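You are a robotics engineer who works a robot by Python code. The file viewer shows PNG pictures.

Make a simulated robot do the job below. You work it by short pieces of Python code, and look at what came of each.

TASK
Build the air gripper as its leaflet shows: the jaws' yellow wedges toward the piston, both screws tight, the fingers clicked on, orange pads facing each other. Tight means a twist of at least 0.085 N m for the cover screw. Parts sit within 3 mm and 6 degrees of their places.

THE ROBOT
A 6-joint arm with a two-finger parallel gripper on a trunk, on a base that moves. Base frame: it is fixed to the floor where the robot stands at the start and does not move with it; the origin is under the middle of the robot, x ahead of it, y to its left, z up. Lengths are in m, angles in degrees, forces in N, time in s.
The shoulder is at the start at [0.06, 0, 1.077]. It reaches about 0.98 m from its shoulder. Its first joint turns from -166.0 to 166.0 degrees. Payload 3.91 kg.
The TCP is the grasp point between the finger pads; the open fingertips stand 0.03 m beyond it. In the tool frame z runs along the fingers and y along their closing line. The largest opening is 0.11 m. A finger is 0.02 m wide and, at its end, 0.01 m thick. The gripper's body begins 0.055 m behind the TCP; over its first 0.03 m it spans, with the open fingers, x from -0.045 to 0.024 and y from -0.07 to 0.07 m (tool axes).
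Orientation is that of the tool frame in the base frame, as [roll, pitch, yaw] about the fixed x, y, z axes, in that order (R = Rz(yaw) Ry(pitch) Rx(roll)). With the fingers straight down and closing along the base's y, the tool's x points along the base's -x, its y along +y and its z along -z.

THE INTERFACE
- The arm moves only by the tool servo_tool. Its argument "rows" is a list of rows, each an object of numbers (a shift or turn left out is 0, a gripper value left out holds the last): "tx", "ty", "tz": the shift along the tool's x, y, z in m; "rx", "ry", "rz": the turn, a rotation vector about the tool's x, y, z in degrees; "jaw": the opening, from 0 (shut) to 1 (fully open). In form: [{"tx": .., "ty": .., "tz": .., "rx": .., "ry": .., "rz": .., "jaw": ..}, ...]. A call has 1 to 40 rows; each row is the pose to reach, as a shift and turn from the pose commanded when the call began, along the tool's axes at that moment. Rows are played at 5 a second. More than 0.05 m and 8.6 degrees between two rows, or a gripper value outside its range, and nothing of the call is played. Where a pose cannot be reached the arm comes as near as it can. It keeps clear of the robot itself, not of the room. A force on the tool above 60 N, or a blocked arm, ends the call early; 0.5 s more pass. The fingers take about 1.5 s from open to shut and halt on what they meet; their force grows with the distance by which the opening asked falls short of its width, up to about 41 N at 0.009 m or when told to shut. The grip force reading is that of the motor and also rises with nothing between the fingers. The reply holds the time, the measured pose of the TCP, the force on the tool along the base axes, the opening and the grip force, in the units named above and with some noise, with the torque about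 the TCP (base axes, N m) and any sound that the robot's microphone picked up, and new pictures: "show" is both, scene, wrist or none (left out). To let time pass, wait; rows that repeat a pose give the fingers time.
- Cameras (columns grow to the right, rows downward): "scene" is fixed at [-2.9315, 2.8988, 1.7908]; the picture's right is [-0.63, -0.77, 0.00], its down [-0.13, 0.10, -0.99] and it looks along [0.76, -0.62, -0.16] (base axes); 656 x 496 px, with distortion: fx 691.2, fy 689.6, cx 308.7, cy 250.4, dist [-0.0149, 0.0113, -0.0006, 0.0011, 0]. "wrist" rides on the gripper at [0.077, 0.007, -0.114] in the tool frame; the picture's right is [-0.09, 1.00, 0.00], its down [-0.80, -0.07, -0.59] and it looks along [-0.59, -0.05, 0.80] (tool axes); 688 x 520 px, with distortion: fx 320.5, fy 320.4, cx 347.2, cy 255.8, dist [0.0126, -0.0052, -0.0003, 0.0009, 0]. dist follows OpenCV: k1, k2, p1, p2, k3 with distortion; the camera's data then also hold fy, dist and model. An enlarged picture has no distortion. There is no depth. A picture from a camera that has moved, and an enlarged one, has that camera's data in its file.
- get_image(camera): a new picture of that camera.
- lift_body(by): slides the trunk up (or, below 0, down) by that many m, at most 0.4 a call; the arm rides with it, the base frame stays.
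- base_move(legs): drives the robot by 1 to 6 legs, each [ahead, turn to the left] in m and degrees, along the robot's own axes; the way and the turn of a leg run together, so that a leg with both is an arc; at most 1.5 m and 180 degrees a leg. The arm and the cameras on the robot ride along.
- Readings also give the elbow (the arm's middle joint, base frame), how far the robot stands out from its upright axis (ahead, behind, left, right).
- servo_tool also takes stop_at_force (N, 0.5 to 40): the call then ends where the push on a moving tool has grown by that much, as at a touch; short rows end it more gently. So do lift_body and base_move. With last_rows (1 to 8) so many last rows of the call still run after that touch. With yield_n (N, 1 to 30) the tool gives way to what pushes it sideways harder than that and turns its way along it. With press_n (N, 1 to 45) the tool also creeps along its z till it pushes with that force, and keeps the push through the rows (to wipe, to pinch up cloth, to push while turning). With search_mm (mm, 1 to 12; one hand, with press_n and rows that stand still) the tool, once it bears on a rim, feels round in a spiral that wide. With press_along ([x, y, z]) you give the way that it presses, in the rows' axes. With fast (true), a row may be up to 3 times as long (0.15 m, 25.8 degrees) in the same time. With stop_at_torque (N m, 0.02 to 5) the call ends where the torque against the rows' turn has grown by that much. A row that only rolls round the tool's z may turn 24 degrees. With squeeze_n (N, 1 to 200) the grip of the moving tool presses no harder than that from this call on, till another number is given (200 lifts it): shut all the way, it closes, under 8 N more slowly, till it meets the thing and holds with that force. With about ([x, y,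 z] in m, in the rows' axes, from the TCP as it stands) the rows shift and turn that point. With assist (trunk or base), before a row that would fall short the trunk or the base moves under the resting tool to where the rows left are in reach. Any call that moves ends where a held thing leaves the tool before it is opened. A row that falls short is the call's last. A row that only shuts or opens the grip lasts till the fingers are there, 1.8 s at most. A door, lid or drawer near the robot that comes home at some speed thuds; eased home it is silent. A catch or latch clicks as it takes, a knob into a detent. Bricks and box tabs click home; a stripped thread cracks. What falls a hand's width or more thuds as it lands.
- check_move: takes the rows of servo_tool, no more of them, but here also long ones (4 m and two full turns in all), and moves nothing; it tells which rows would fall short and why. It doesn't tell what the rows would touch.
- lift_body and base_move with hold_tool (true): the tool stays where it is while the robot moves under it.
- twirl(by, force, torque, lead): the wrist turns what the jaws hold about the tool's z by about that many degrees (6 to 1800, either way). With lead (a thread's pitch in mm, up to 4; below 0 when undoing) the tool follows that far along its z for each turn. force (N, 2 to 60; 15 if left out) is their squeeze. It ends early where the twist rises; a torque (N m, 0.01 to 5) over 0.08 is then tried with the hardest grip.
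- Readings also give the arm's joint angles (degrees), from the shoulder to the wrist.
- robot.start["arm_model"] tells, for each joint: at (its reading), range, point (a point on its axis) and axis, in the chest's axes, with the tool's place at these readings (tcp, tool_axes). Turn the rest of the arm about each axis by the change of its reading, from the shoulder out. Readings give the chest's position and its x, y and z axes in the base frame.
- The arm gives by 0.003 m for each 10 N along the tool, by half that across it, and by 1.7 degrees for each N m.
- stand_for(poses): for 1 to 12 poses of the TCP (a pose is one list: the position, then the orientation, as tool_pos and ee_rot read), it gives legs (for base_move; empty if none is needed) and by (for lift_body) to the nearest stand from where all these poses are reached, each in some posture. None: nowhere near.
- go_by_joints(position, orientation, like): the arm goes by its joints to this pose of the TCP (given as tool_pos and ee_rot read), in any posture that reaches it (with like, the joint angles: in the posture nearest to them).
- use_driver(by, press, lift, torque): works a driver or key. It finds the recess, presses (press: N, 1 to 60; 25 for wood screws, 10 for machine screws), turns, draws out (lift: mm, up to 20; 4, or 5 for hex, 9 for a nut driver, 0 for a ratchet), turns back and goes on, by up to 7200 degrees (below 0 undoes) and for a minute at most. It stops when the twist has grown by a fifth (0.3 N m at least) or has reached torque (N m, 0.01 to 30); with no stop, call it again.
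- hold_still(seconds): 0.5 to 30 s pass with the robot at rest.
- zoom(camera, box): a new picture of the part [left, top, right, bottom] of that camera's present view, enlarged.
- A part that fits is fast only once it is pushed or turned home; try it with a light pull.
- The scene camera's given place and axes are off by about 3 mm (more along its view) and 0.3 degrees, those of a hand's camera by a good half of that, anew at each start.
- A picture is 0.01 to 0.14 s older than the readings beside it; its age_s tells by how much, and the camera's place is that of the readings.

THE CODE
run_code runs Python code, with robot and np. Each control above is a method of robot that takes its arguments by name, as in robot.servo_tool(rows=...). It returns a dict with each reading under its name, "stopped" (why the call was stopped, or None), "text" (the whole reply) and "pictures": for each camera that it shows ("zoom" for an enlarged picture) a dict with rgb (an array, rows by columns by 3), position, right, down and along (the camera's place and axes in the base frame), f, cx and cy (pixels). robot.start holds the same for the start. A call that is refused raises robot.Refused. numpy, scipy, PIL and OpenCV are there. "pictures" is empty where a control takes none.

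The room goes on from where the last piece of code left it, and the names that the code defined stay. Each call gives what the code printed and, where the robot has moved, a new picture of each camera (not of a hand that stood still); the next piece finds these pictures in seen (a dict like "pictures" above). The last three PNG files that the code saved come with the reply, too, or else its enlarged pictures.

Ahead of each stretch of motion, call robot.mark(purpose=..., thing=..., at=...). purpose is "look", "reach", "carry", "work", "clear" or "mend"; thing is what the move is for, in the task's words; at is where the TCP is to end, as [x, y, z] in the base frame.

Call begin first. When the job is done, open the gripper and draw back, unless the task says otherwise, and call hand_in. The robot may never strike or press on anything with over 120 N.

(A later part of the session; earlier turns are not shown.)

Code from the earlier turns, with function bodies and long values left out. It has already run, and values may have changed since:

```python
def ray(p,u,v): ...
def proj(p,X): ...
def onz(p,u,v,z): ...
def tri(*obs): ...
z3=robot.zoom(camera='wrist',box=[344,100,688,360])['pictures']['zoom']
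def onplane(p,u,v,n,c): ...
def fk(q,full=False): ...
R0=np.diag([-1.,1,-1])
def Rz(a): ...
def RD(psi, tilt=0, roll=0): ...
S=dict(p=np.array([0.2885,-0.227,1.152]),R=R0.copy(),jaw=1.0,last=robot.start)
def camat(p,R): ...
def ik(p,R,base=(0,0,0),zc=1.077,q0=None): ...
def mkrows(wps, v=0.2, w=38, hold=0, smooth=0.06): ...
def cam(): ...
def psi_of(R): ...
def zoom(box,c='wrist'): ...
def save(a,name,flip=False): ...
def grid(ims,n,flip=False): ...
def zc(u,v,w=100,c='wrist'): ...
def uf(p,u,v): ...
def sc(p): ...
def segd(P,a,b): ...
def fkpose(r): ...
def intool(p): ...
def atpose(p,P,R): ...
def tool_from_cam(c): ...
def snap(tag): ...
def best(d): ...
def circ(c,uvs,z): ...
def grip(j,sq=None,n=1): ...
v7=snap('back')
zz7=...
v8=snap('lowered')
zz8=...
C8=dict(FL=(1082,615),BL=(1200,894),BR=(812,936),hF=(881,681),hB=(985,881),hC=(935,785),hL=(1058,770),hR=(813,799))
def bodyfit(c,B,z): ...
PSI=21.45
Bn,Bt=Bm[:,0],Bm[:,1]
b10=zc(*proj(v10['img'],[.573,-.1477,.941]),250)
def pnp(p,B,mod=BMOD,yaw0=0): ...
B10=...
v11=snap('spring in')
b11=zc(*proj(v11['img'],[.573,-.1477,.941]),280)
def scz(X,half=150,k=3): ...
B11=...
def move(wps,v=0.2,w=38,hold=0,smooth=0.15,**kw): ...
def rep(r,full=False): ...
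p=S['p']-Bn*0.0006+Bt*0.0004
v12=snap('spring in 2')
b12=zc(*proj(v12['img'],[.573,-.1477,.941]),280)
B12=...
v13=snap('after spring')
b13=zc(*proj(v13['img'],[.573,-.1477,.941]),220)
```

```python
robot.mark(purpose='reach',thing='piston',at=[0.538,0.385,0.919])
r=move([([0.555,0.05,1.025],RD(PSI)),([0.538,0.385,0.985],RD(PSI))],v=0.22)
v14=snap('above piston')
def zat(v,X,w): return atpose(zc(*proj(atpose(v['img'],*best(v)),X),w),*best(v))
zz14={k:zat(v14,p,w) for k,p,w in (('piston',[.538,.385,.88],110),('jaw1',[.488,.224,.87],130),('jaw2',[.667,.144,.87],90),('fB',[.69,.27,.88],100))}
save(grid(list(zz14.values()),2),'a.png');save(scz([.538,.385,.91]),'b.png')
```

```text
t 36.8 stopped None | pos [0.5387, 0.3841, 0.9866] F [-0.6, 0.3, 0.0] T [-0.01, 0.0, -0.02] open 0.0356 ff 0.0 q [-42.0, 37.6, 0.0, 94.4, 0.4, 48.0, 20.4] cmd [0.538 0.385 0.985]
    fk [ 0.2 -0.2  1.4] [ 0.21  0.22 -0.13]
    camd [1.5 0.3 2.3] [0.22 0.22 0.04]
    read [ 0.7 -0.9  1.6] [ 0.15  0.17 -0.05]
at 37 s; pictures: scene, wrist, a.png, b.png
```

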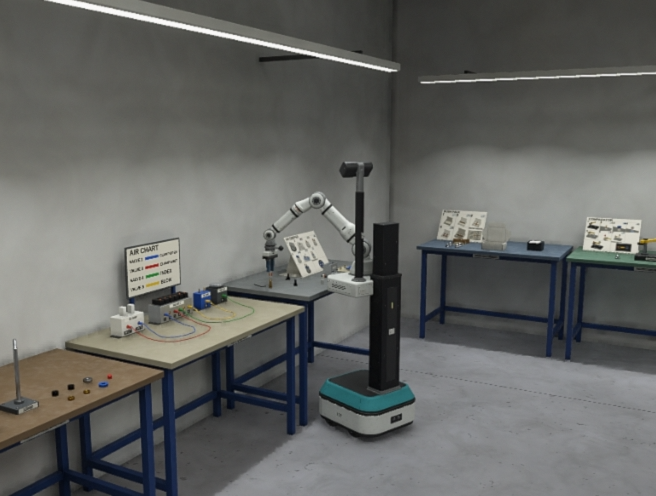

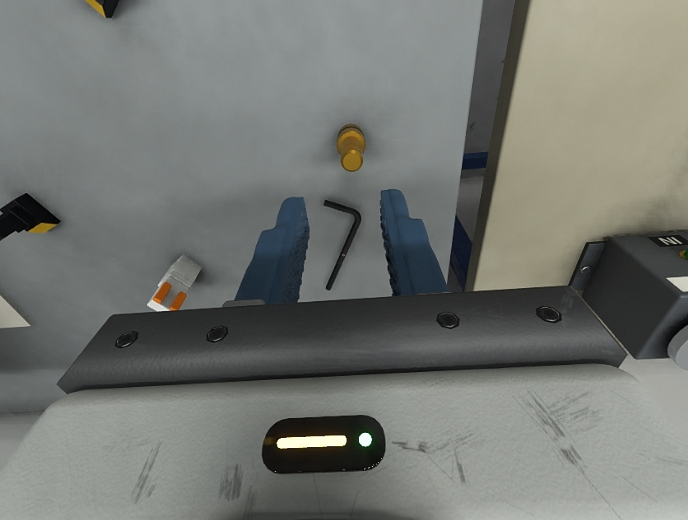

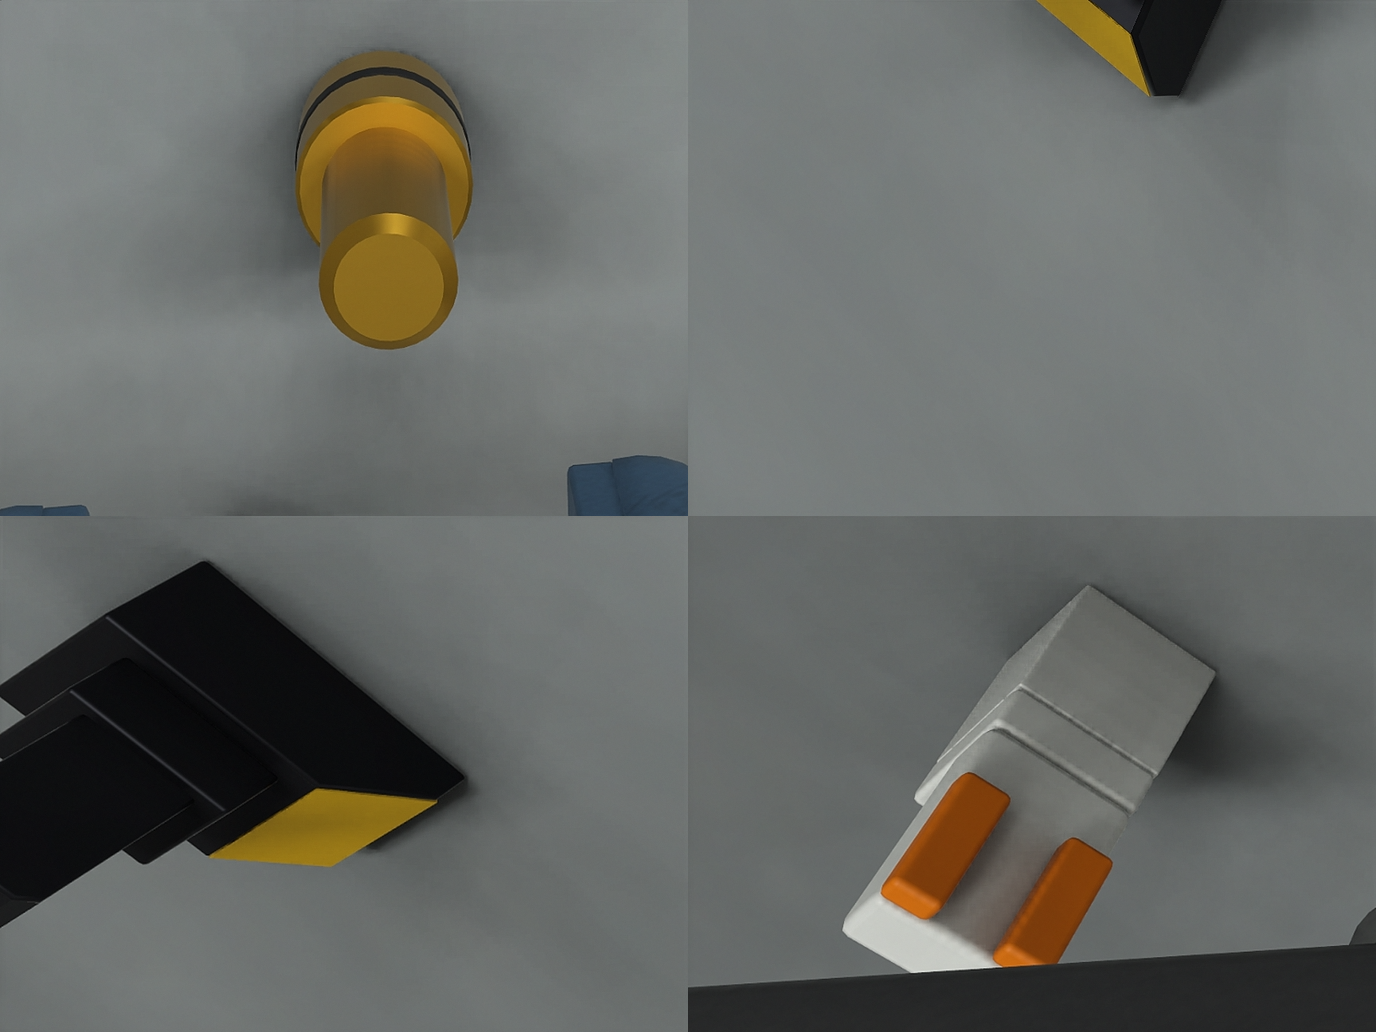

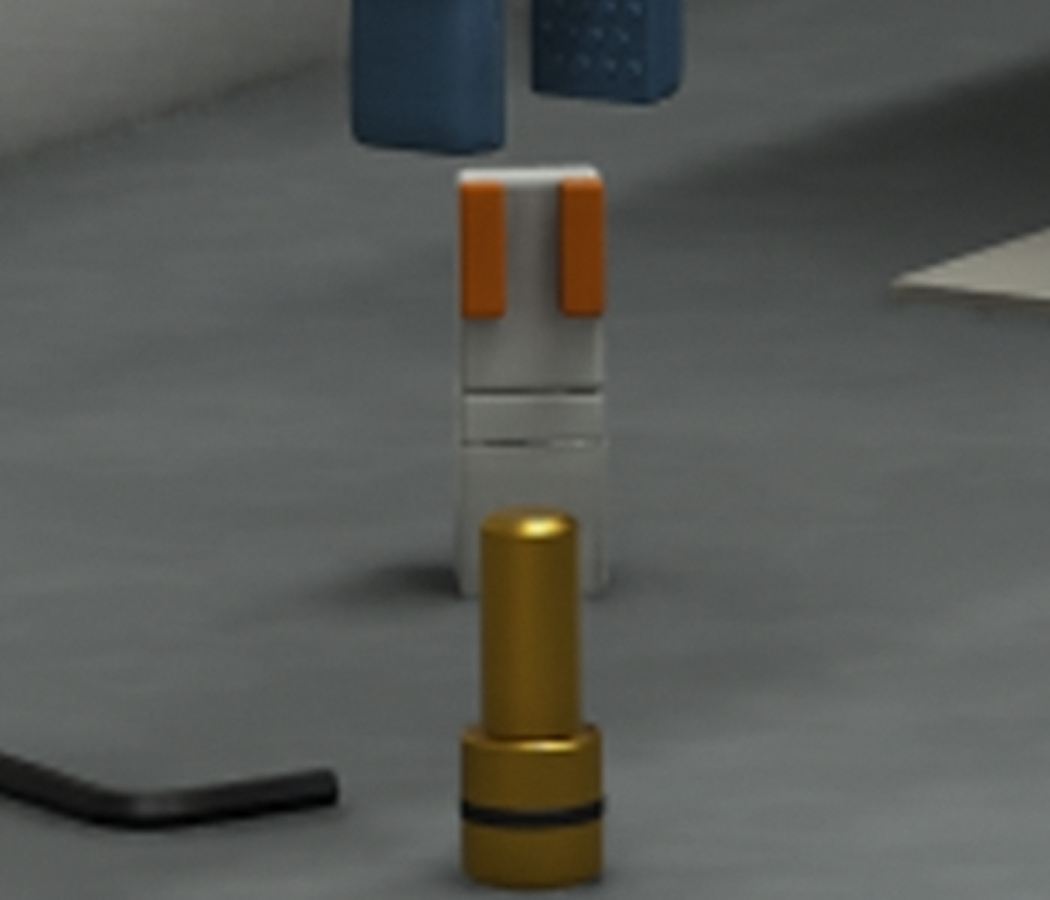

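```python
pz=zz14['piston']
for z in(.900,.901,.902): print(circ(pz,[(333.5,288),(444,287),(389,234),(389,341)],z))
print(circ(pz,[(296,185),(473,185),(385,97)],.8687),circ(pz,[(319.5,281),(458,281),(389,213),(389,349.5)],.8996))
print(best(v14)[0])
j=zz14['jaw2'];a,b=onz(j,206,560-516,.85),onz(j,467,777-516,.85);print(a,b,np.linalg.norm(a-b),np.degrees(np.arctan2(*(b-a)[1::-1])))
j=zz14['fB'];a,b=onz(j,1088-688,584-516,.85),onz(j,1217-688,673-516,.85);print(a,b,np.linalg.norm(a-b),np.degrees(np.arctan2(*(b-a)[1::-1])))
key14=zat(v14,[.64,.40,.852],150);save(key14,'a.png')
```

```text
(array([0.533 , 0.3884, 0.9   ]), np.float64(0.0112))
(array([0.5327, 0.3883, 0.901 ]), np.float64(0.0111))
(array([0.5324, 0.3881, 0.902 ]), np.float64(0.0111))
(array([0.5328, 0.3883, 0.8687]), np.float64(0.0202)) (array([0.5326, 0.3883, 0.8996]), np.float64(0.0141))
[0.5388 0.3847 0.9868]
[0.6517 0.1413 0.85  ] [0.6741 0.1627 0.85  ] 0.030977108618698925 43.59175394998737
[0.6819 0.2655 0.85  ] [0.6933 0.2832 0.85  ] 0.02111251236299367 57.14825288531606
at 37 s; pictures: a.png
```

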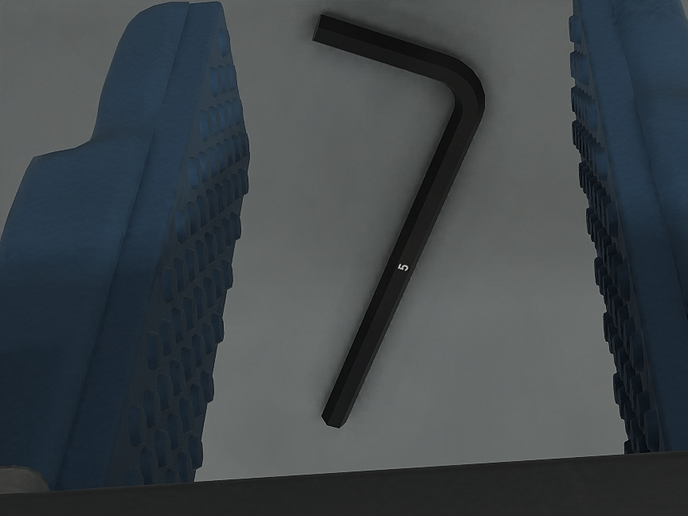

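```python
r=move([([0.5323,0.3884,0.945],RD(PSI),0.27),([0.5323,0.3884,0.9185],RD(PSI),0.25,0.06)],v=0.1)
v15=snap('at piston')
p15=zc(345,205,110);save(p15,'a.png');save(scz([.533,.388,.89]),'b.png')
```

```text
t 38.5 stopped None | pos [0.5333, 0.3888, 0.9197] F [0.1, 0.4, 0.7] T [0.0, 0.0, 0.0] open 0.0297 ff 0.1 q [-42.6, 43.6, 0.0, 95.6, 0.5, 40.8, 20.9] cmd [0.5323 0.3884 0.9185]
    fk [1.3 0.5 1.8] [ 0.23  0.23 -0.14]
    camd [ 2.  -0.1  0.3] [ 0.14  0.3  -0.11]
    read [1.  0.4 1.2] [ 0.11  0.26 -0.05]
at 38 s; pictures: scene, wrist, a.png, b.png
```

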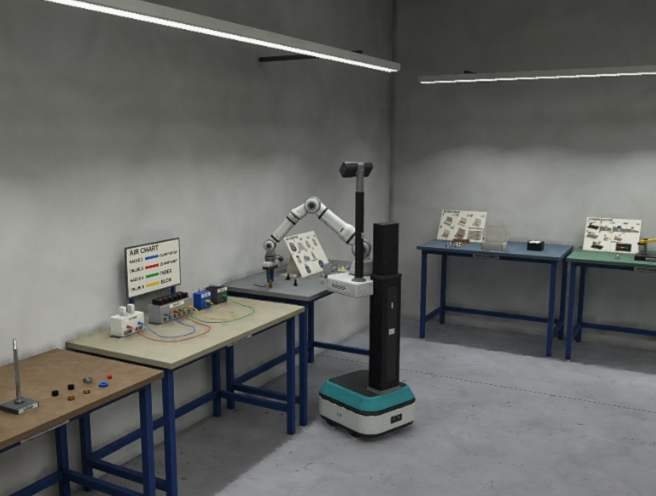

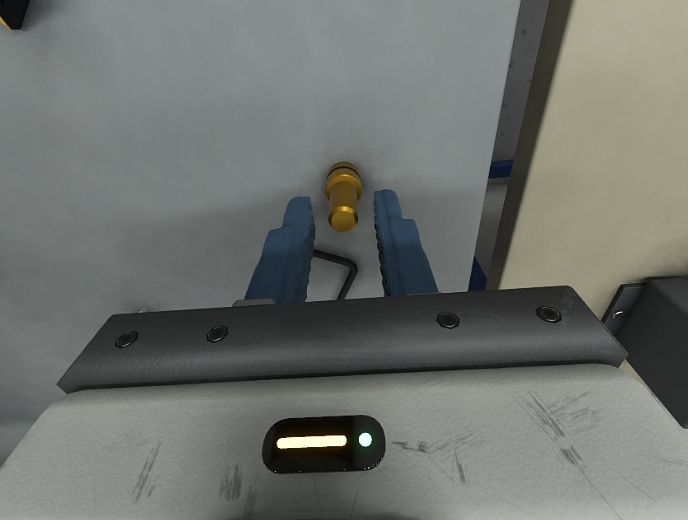

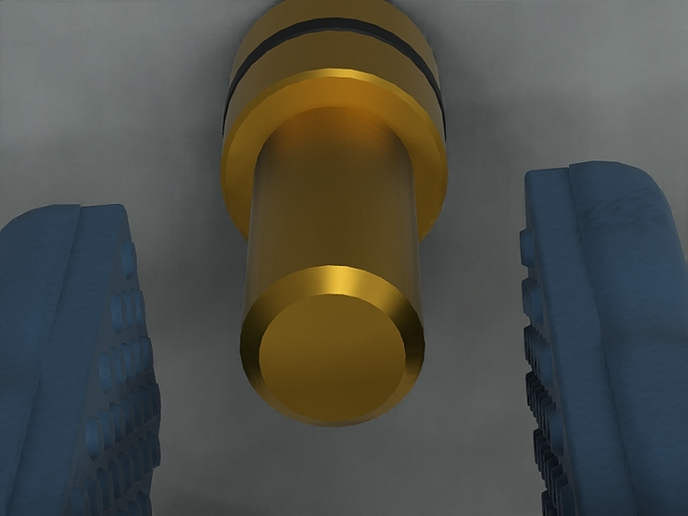

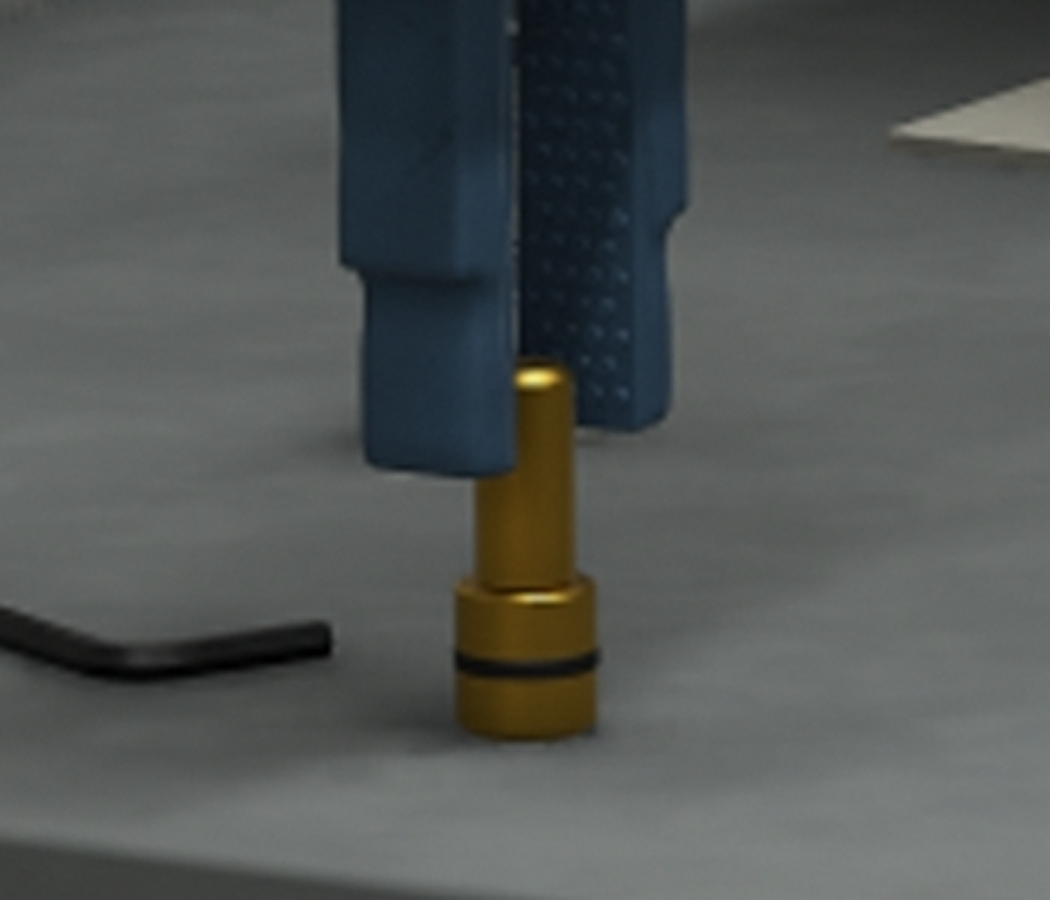

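```python
for z in(.018,.019,.02): print(circ(intool(p15),[(259,356),(405.5,355),(333,294),(333,420)],z))
r=grip(0,25,2)
robot.mark(purpose='carry',thing='piston',at=[0.574,-0.147,0.975])
p0=S['p'].copy()
r=move([(p0+[0,0,.02],S['R'],None,.1),(p0+[0,-.005,.10],S['R']),([0.56,0.0,1.05],S['R']),([0.5745,-0.1467,1.05],S['R']),([0.5745,-0.1467,1.018],RD(PSI+.1),None,0.06)],v=0.22,hold=1)
v16=snap('piston over body')
b16=zc(*proj(v16['img'],[.573,-.1477,.941]),220);p16=zc(345,195,110)
save(grid([b16,p16],2),'a.png');save(scz([.573,-.1475,.965]),'b.png')
```

```text
(array([0.0013, 0.    , 0.018 ]), np.float64(0.011))
(array([ 0.0007, -0.    ,  0.019 ]), np.float64(0.011))
(array([ 0.0002, -0.0001,  0.02  ]), np.float64(0.0111))
t 39.8 stopped None | pos [0.5331, 0.3877, 0.9192] F [0.5, -0.6, 0.9] T [0.01, 0.02, 0.03] open 0.0129 ff 24.5 q [-42.6, 43.6, 0.0, 95.8, 0.5, 40.8, 20.9] cmd [0.5323 0.3884 0.9185]
   {'mean force': [-0.03, 0.0, 0.15]}
t 44.2 stopped None | pos [0.5745, -0.1479, 1.0179] F [0.1, -1.0, -1.0] T [-0.02, 0.0, 0.02] open 0.0129 ff 25.0 q [17.6, 25.0, 0.0, 111.3, 0.1, 44.1, -39.1] cmd [ 0.5745 -0.1467  1.018 ]
    fk [-0.2  0.1 -0.9] [ 0.19  0.39 -0.14]
    camd [-0.5 -0.7  0.5] [ 0.2   0.32 -0.08]
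    read [ 0.  -1.2 -0.1] [ 0.21  0.3  -0.15]
at 44 s; pictures: scene, wrist, a.png, b.png
```

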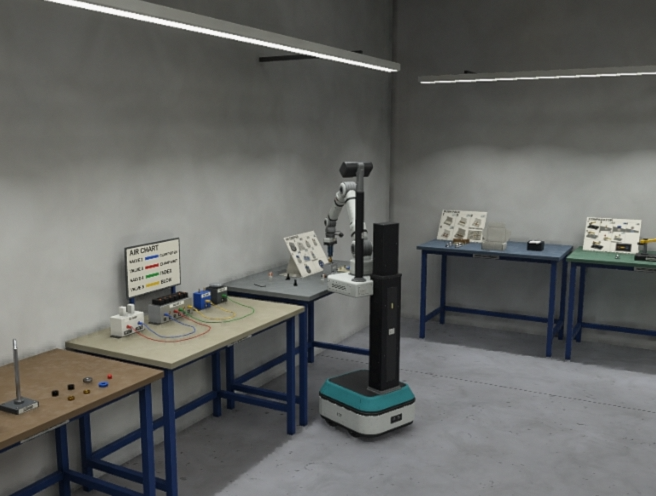

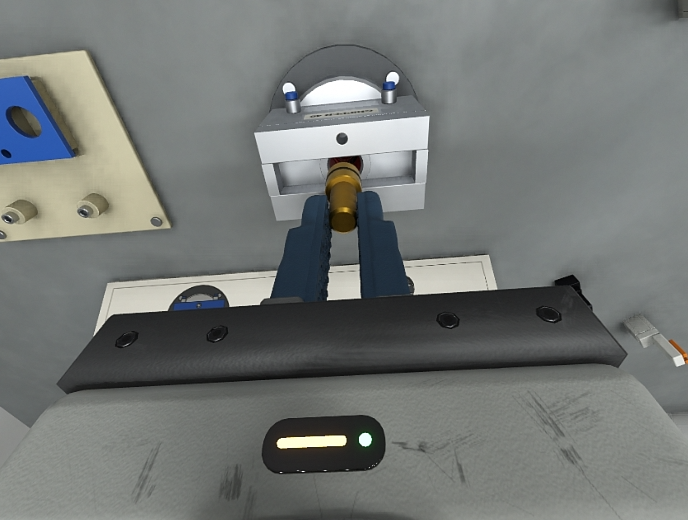

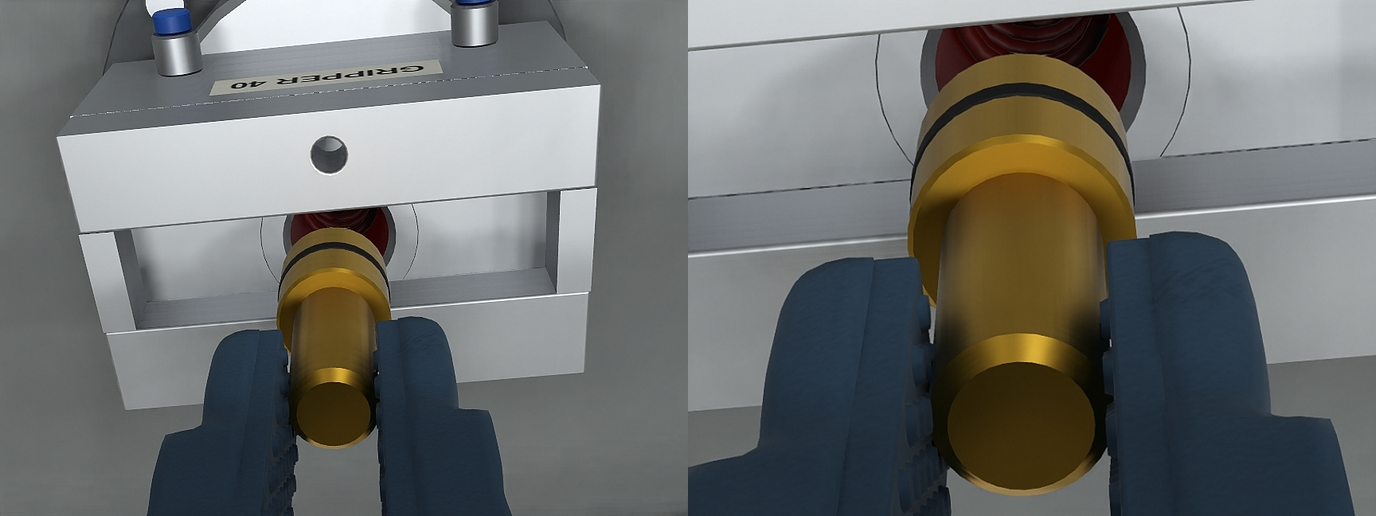

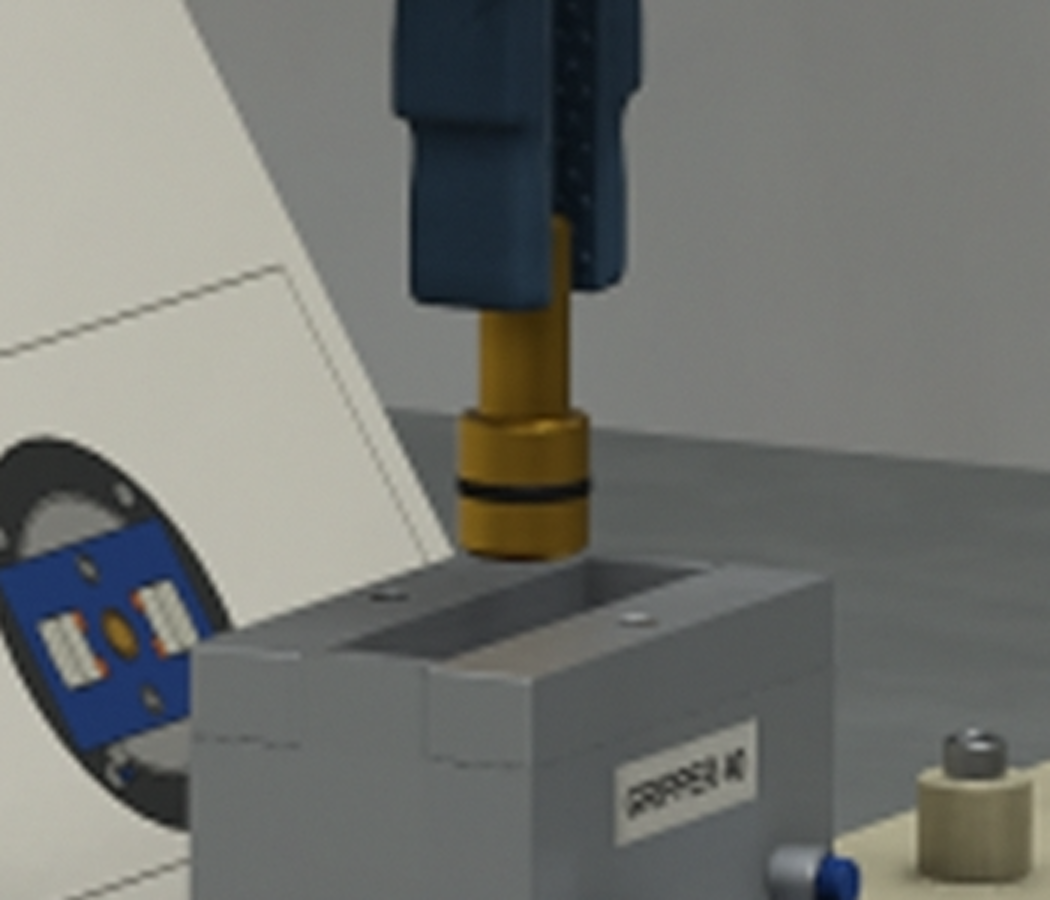

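```python
B16=dict(FR=(56.5,136),FL=(600.5,84.5),BL=(584,372),BR=(125.5,409.5),hF=(329.5,155),sFR=(113,230.5),sFL=(560,190),sBL=(557,294),sBR=(136,330))
x=pnp(b16,B16)
c=intool(p16)
print(circ(c,[(947.5-688,425),(1094.5-688,424),(1021-688,362),(1021-688,489)],.0188),circ(c,[(907-688,240),(1137.5-688,232),(1022-688,135)],.0188+.0323))
```

```text
in tool mm [ 0.25  0.63 77.66] rot [ 0.45 -0.09 -0.  ] rms 0.31
(array([ 0.0003, -0.    ,  0.0188]), np.float64(0.0111)) (array([-0.0001, -0.0003,  0.0511]), np.float64(0.0205))
at 44 s; pictures: none, as the robot has not moved
```

```python
p=S['p']+Bn*0.0007+Bt*0.0007
r=move([(p-[0,0,.005],S['R']),(p-[0,0,.0445],S['R'])],v=0.018,stop_at_force=6)
v17=snap('piston in')
b17=zc(*proj(v17['img'],[.573,-.1477,.941]),270)
save(b17,'a.png');save(scz([.573,-.1475,.965]),'b.png')
```

```text
t 47.5 stopped None | pos [0.5749, -0.1445, 0.9737] F [-0.5, -0.3, -1.0] T [0.0, 0.0, -0.01] open 0.0129 ff 24.4 q [17.5, 29.3, 0.0, 112.9, 0.2, 37.9, -39.0] cmd [ 0.5749 -0.1458  0.9735]
    fk [-0.   0.  -0.4] [ 0.15  0.09 -0.22]
    camd [-0.5 -0.5  0.3] [ 0.23  0.2  -0.26]
    read [0.  1.3 0.2] [ 0.19  0.07 -0.15]
at 47 s; pictures: scene, wrist, a.png, b.png
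```

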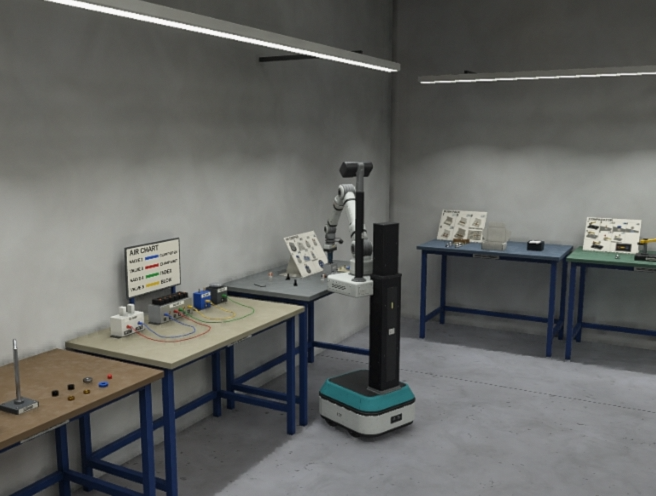

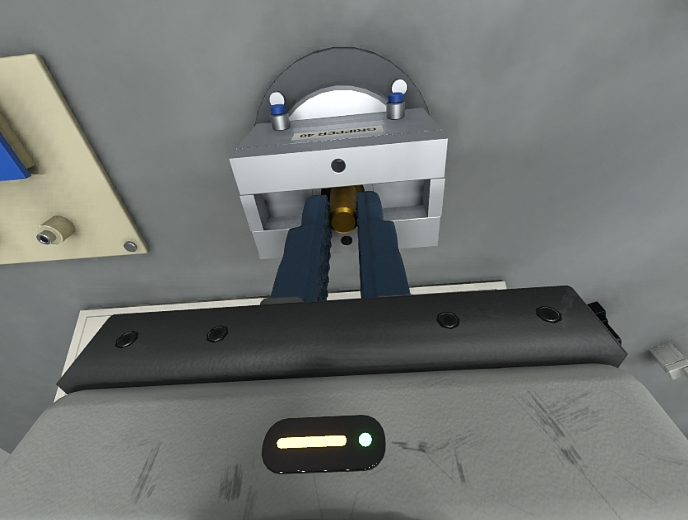

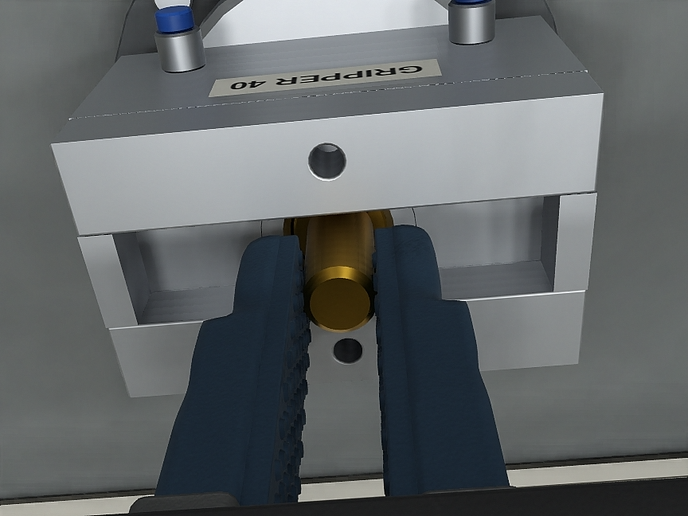

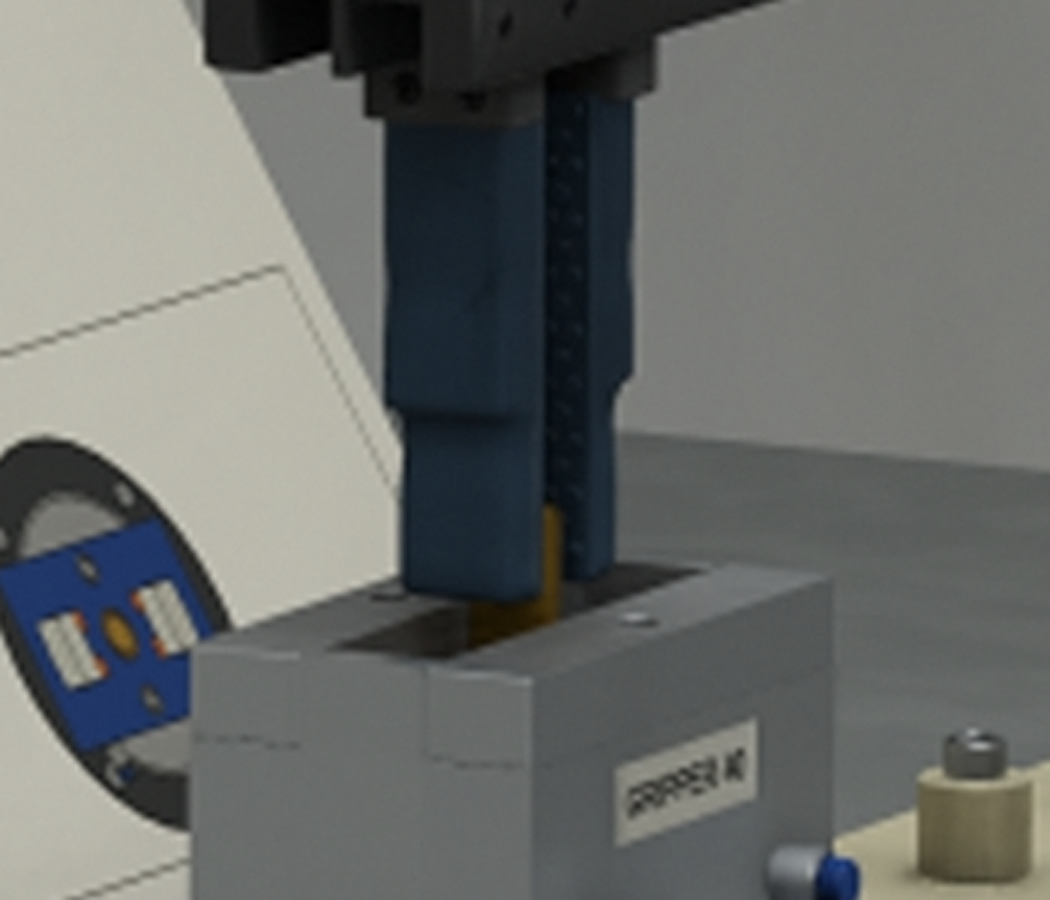

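```python
B17=dict(FR=(51,144.5),FL=(603.5,93),BL=(579,363.5),BR=(129.5,398),hF=(327.5,161.5),hB=(347.5,350.5),sFR=(112,233.5),sFL=(560,195.5),sBL=(553.5,292),sBR=(138,325))
x=pnp(b17,B17)
robot.mark(purpose='clear',thing='piston',at=[0.575,-0.146,1.02])
r=grip(0.22)
cc=atpose(zz8['cover'],*best(v8));cc7=atpose(zz7['cover'],*best(v7))
C7=dict(FL=(400,619),BL=(506,903),BR=(111,946),hF=(198,686),hB=(290,889),hC=(245,791),hL=(369,775),hR=(122,804))
for z in(.873,.875):
  for c,C,du in((cc,C8,688),(cc7,C7,0)):
    X={k:onz(c,u-du,v-516,z) for k,(u,v) in C.items()};a=X['BL']-X['BR'];ang=np.degrees(np.arctan2(-a[0],a[1]))
    print(z,X['hC'],ang.round(2),{k:tuple(((Rz(ang).T@(x-X['hC']))[:2]*1000).round(1).tolist()) for k,x in X.items()})
print(circ(cc,[(1005-688,752-516),(1112-688,790-516),(1040-688,715-516),(1078-688,825-516)],.874),circ(cc,[(757-688,775-516),(869-688,822-516),(790-688,744-516),(838-688,853-516)],.874),circ(cc,[(896-688,770-516),(975-688,800-516),(920-688,746-516),(951-688,824-516)],.874))
c=atpose(z3,[0.2885,-0.227,1.152],R0)
a,b,d=onz(c,651,209,.85),onz(c,612,243,.85),onz(c,684,229,.864);print(a,b,d,np.linalg.norm(a-b),np.degrees(np.arctan2(*(b-a)[1::-1])))
j=zz14['jaw1'];a,b=onz(j,1223-688,0,.85),onz(j,1180-688,95,.85);print(a,b,np.degrees(np.arctan2(*(b-a)[1::-1])))
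save(grid([scz([.49,.224,.87],100,3),scz([.667,.144,.87],100,3),scz([.573,-.1475,.955],100,3),scz([.42,.053,.89],100,3)],2),'a.png')
```

```text
in tool mm [ 1.11 -0.35 33.33] rot [ 0.43  0.07 -0.02] rms 0.54
t 48.1 stopped None | pos [0.5747, -0.1445, 0.9742] F [-1.2, 1.3, 0.8] T [0.01, 0.0, -0.03] open 0.0237 ff 0.0 q [17.5, 29.2, 0.0, 112.9, 0.2, 38.0, -39.1] cmd [ 0.5749 -0.1458  0.9735]
   {'mean force': [0.18, 0.26, -0.29]}
0.873 [ 0.6399 -0.4118  0.873 ] 21.41 {'FL': (-28.9, 51.4), 'BL': (29.0, 50.6), 'BR': (29.0, -49.4), 'hF': (-21.2, -0.1), 'hB': (21.1, 0.1), 'hC': (0.0, 0.0), 'hL': (-0.2, 30.2), 'hR': (0.0, -30.2)}
0.873 [ 0.6397 -0.4126  0.873 ] 21.32 {'FL': (-29.0, 51.1), 'BL': (29.0, 50.5), 'BR': (29.0, -49.6), 'hF': (-21.1, 0.1), 'hB': (21.0, 0.2), 'hC': (0.0, 0.0), 'hL': (-0.4, 30.2), 'hR': (-0.2, -29.9)}
0.875 [ 0.6392 -0.4105  0.875 ] 21.41 {'FL': (-28.7, 51.1), 'BL': (28.9, 50.3), 'BR': (28.9, -49.2), 'hF': (-21.1, -0.1), 'hB': (21.0, 0.1), 'hC': (0.0, 0.0), 'hL': (-0.2, 30.1), 'hR': (0.0, -30.0)}
0.875 [ 0.6391 -0.4115  0.875 ] 21.32 {'FL': (-28.8, 50.9), 'BL': (28.9, 50.2), 'BR': (28.9, -49.4), 'hF': (-21.0, 0.1), 'hB': (20.9, 0.2), 'hC': (0.0, 0.0), 'hL': (-0.4, 30.1), 'hR': (-0.2, -29.8)}
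(array([ 0.6286, -0.383 ,  0.874 ]), np.float64(0.0229)) (array([ 0.6507, -0.4391,  0.874 ]), np.float64(0.0232)) (array([ 0.6396, -0.411 ,  0.874 ]), np.float64(0.0165))
[0.4678 0.2226 0.85  ] [0.495  0.2079 0.85  ] [0.4778 0.2392 0.864 ] 0.03094573275410809 -28.453537507853667
[0.4941 0.231  0.85  ] [0.505  0.2251 0.85  ] -28.526460688022148
at 48 s; pictures: scene, wrist, a.png
```

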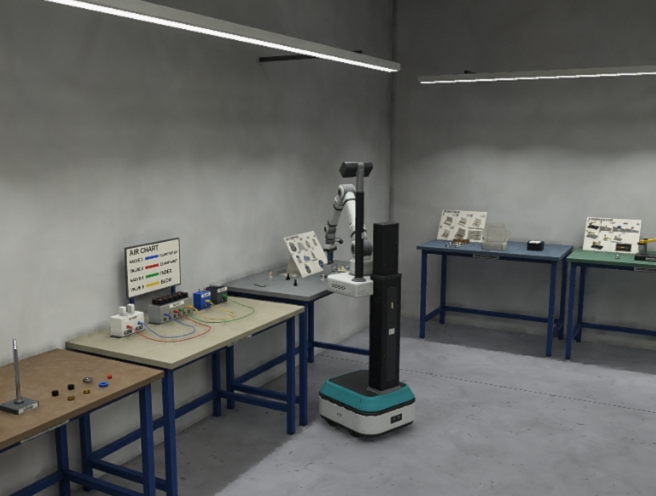

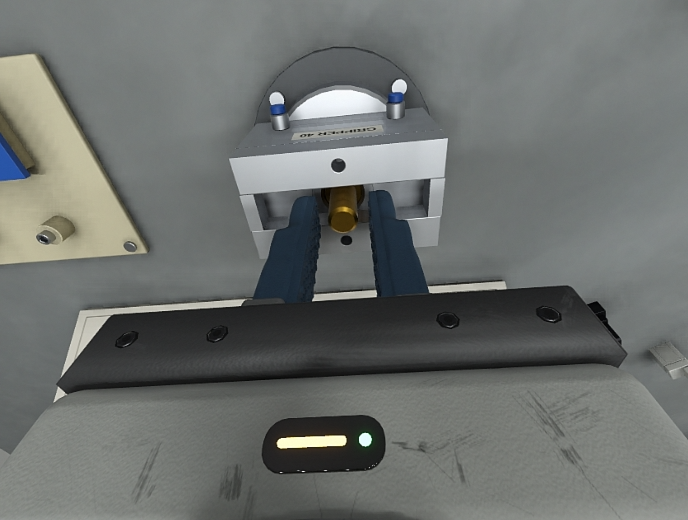

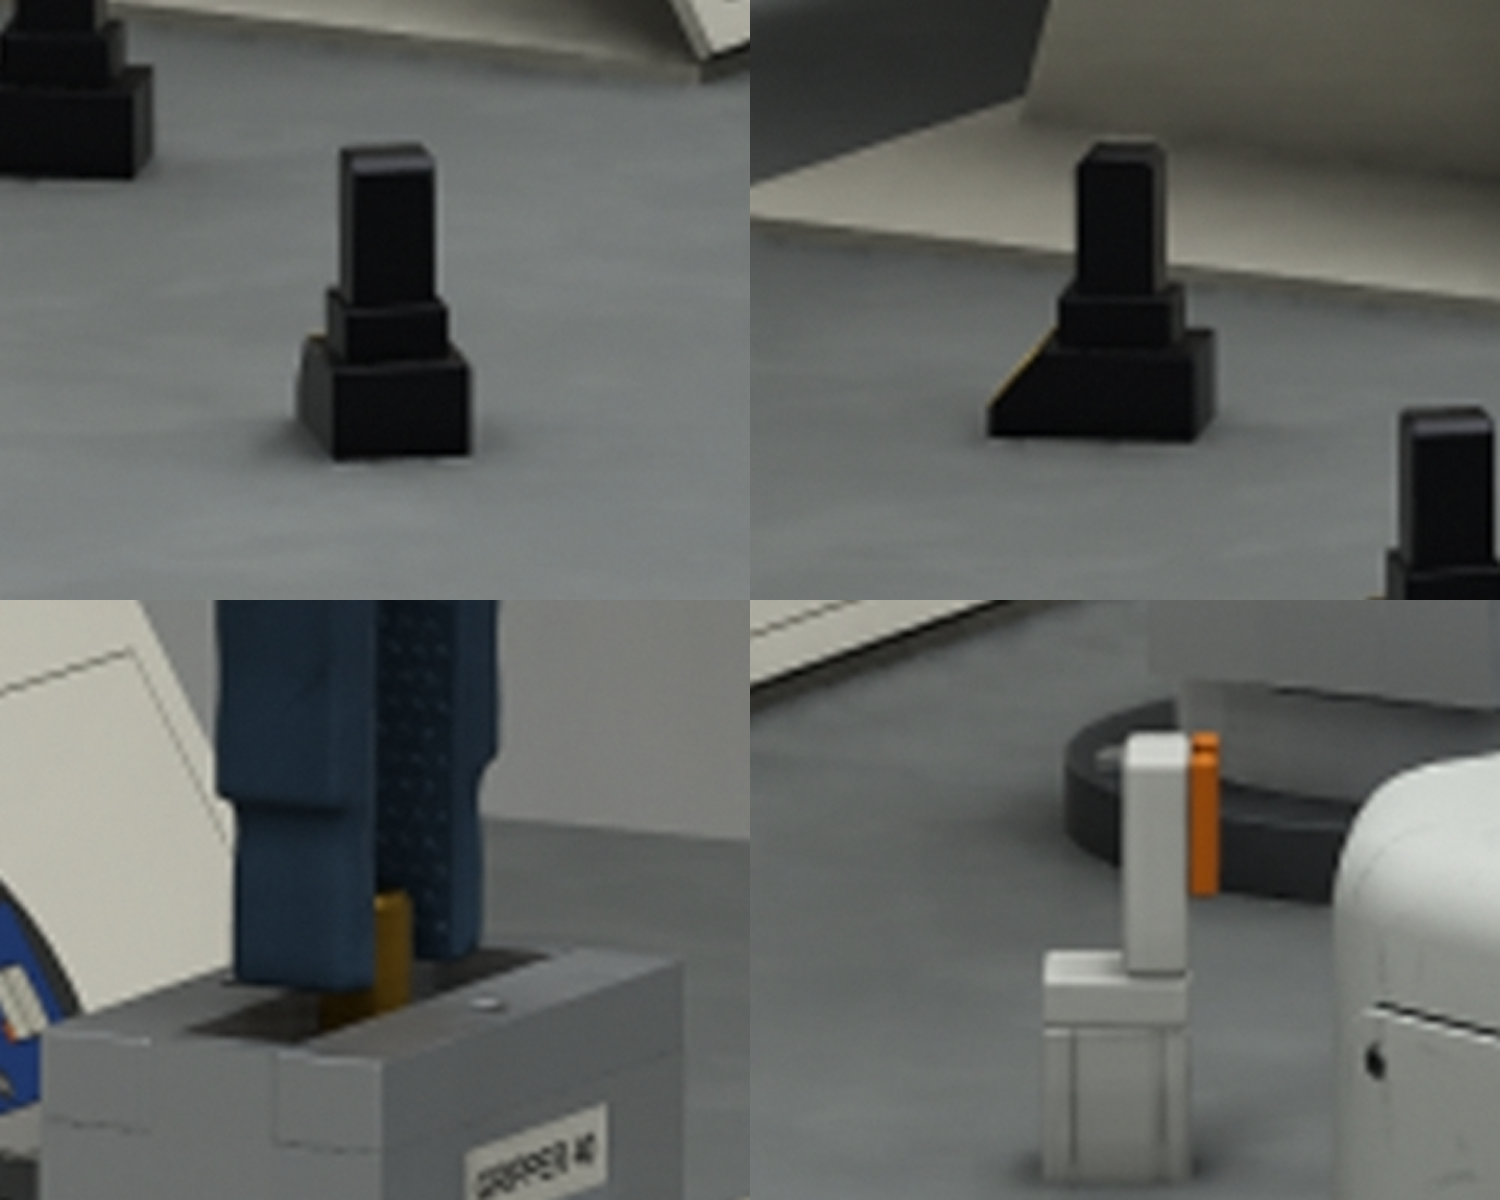

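```python
robot.mark(purpose='reach',thing='first jaw',at=[0.4835,0.2252,0.908])
p0=S['p'].copy()
r=move([(p0+[0,0,.03],S['R'],None,.1),(p0+[-.005,.02,.05],RD(19)),([0.4833,0.2252,0.99],RD(-28.4),0.3),([0.4833,0.2252,0.94],RD(-28.4),None,.1)],v=0.22)
v18=snap('over jaw1')
j18=zat(v18,[.484,.225,.875],110)
def gam(a,g=0.45):
    a=a['rgb'] if isinstance(a,dict) else a
    return (255*(a/255.)**g).astype(np.uint8)
save(gam(j18),'a.png');save(scz([.484,.225,.89]),'b.png')
```

```text
t 51.5 stopped None | pos [0.4845, 0.2264, 0.9413] F [-0.3, -0.4, 0.5] T [-0.01, 0.0, 0.02] open 0.033 ff 0.0 q [-31.2, 28.2, 0.0, 122.9, 0.0, 28.7, 59.5] cmd [0.4833 0.2252 0.94  ]
    fk [ 0.8 -0.   1.1] [ 0.09 -0.16  0.09]
    camd [0.9 0.8 2.3] [ 0.15 -0.2   0.04]
    read [1.2 1.2 1.3] [ 0.13 -0.18  0.1 ]
at 52 s; pictures: scene, wrist, a.png, b.png
```

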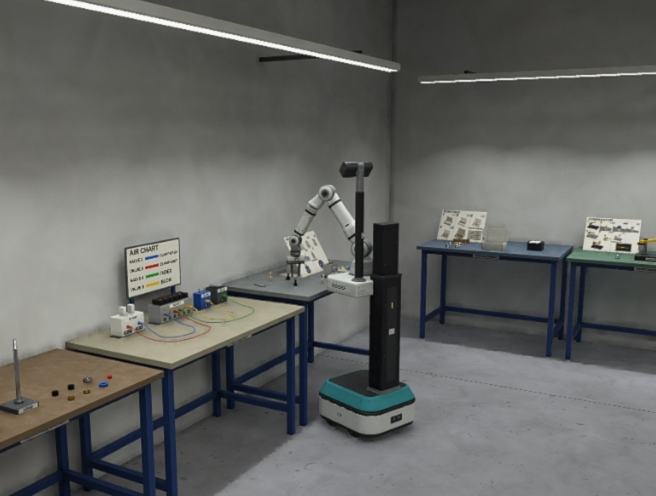

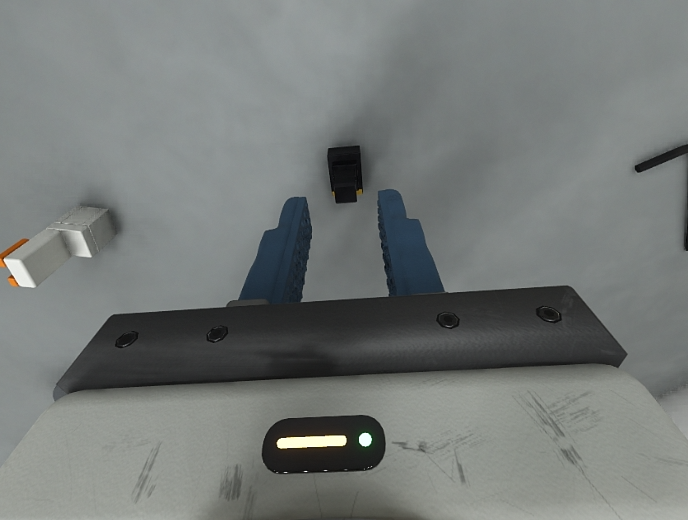

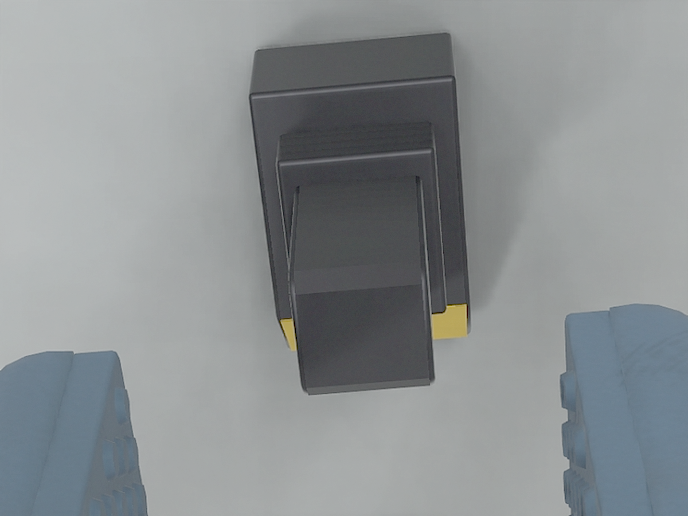

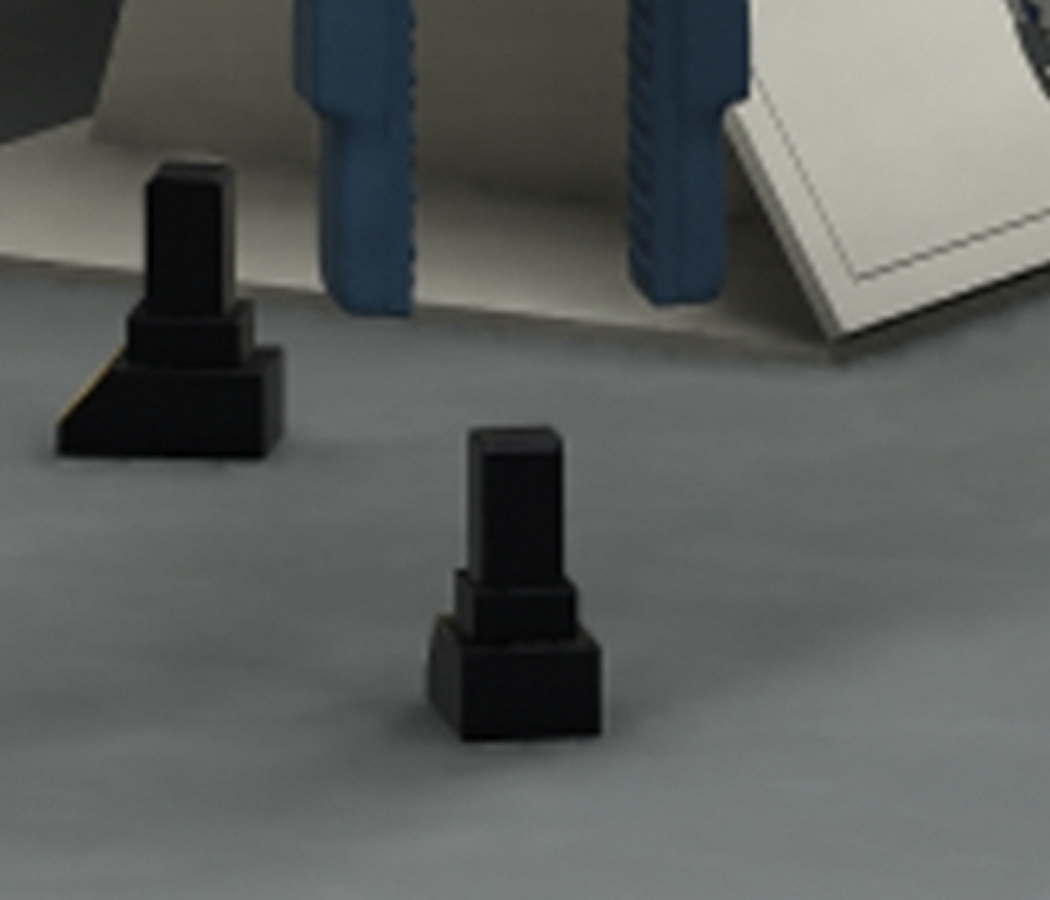

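```python
P,R=best(v18);Hm=Rz(psi_of(R))
def loc(c,u,v,z,P,Hm): return ((Hm.T@(onz(c,u,v,z)-P))*1000)[:2].round(2)
for n,uvs,z in(('base bottom',[(253,50),(451,31.5)],.85),('base top',[(249,95),(455,76.5),(279,321),(469,304)],.8636),('neck',[(276,165),(436,150),(447,313)],.872),('post foot',[(295,187),(421,176)],.872),('post top',[(291,294.5),(426,283),(302,389),(435,378)],.892)):
    print(n,[loc(j18,u,v,z,P,Hm) for u,v in uvs])
print(P,psi_of(R))
fa18=zat(v18,[.42,.053,.88],140);save(fa18,'a.png')
```

```text
base bottom [array([-12.16,  -9.19]), array([-12.22,  10.98])]
base top [array([-12.25,  -8.93]), array([-12.26,  10.91]), array([11.42, -8.81]), array([11.29, 10.83])]
neck [array([-8.3 , -6.47]), array([-8.4 ,  8.59]), array([8.14, 8.51])]
post foot [array([-6.01, -4.94]), array([-6.01,  7.01])]
post top [array([-4.21, -4.9 ]), array([-4.22,  6.88]), array([ 4.94, -4.95]), array([4.93, 7.01])]
[0.4843 0.2258 0.9416] -28.320735101388145
at 52 s; pictures: a.png
```

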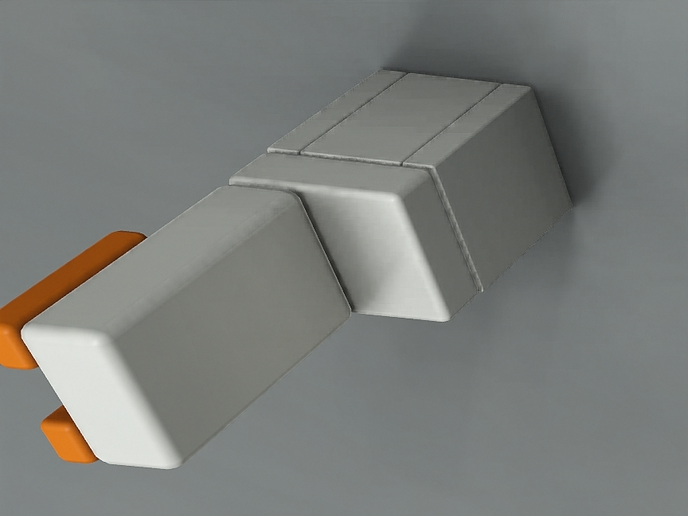

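```python
BC=np.array([0.5737,-0.1464,0.0])
def at(xy,z): return np.array([xy[0],xy[1],z])
p=S['p']+S['R'][:,1]*0.0008
r=move([(at(p,0.9072),S['R'],0.22)],v=0.07)
r=grip(0,25,2)
v19=snap('jaw1 gripped');j19=zc(345,200,110)
robot.mark(purpose='carry',thing='first jaw',at=list(at(BC+Bt*.03,0.985)))
p0=S['p'].copy();pl=BC+Bt*.030;Rl=RD(PSI-90)
r=move([(p0+[0,0,.02],S['R'],None,.1),(p0+[0,-.005,.10],S['R']),(at(pl+[-.01,.05,0],1.035),RD(PSI-88)),(at(pl,1.032),Rl),(at(pl,1.005),Rl,None,0.06)],v=0.22,hold=1)
v20=snap('jaw1 over slot')
b20=zc(*proj(v20['img'],at(BC+Bt*.008,.941)),220);j20=zc(345,200,110)
save(grid([b20,gam(j20,.6)],2),'a.png');save(scz([.573,-.1475,.965]),'b.png')
```

```text
t 52.8 stopped None | pos [0.4833, 0.2262, 0.907] F [-0.4, -0.6, 0.5] T [-0.03, 0.04, -0.02] open 0.024 ff 0.1 q [-31.3, 32.6, 0.0, 123.0, 0.0, 24.4, 59.6] cmd [0.4837 0.2259 0.9072]
t 54.0 stopped None | pos [0.4837, 0.2274, 0.907] F [0.0, 0.0, 0.8] T [-0.02, 0.0, 0.0] open 0.0111 ff 21.7 q [-31.4, 32.6, 0.0, 122.9, 0.1, 24.5, 59.6] cmd [0.4837 0.2259 0.9072]
   {'mean force': [-0.09, 0.0, 0.22]}
    fk [-0.3  0.7  0.5] [0.02 0.03 0.1 ]
    camd [-0.2  0.2  2.1] [ 0.06 -0.06  0.12]
    read [ 0.   1.5 -0.2] [ 0.09 -0.05  0.1 ]
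t 57.5 stopped None | pos [0.5632, -0.1179, 1.0061] F [-0.1, -0.1, -1.1] T [-0.01, -0.01, 0.01] open 0.0111 ff 21.5 q [14.9, 24.0, 0.0, 115.5, 0.3, 40.7, 53.3] cmd [ 0.5627 -0.1185  1.005 ]
    fk [-0.5 -0.8  0.2] [0.24 0.17 0.11]
    camd [ 0.  -1.2  0.8] [0.25 0.05 0.11]
    read [0.5 0.6 1.1] [0.24 0.2  0.05]
at 58 s; pictures: scene, wrist, a.png, b.png
```

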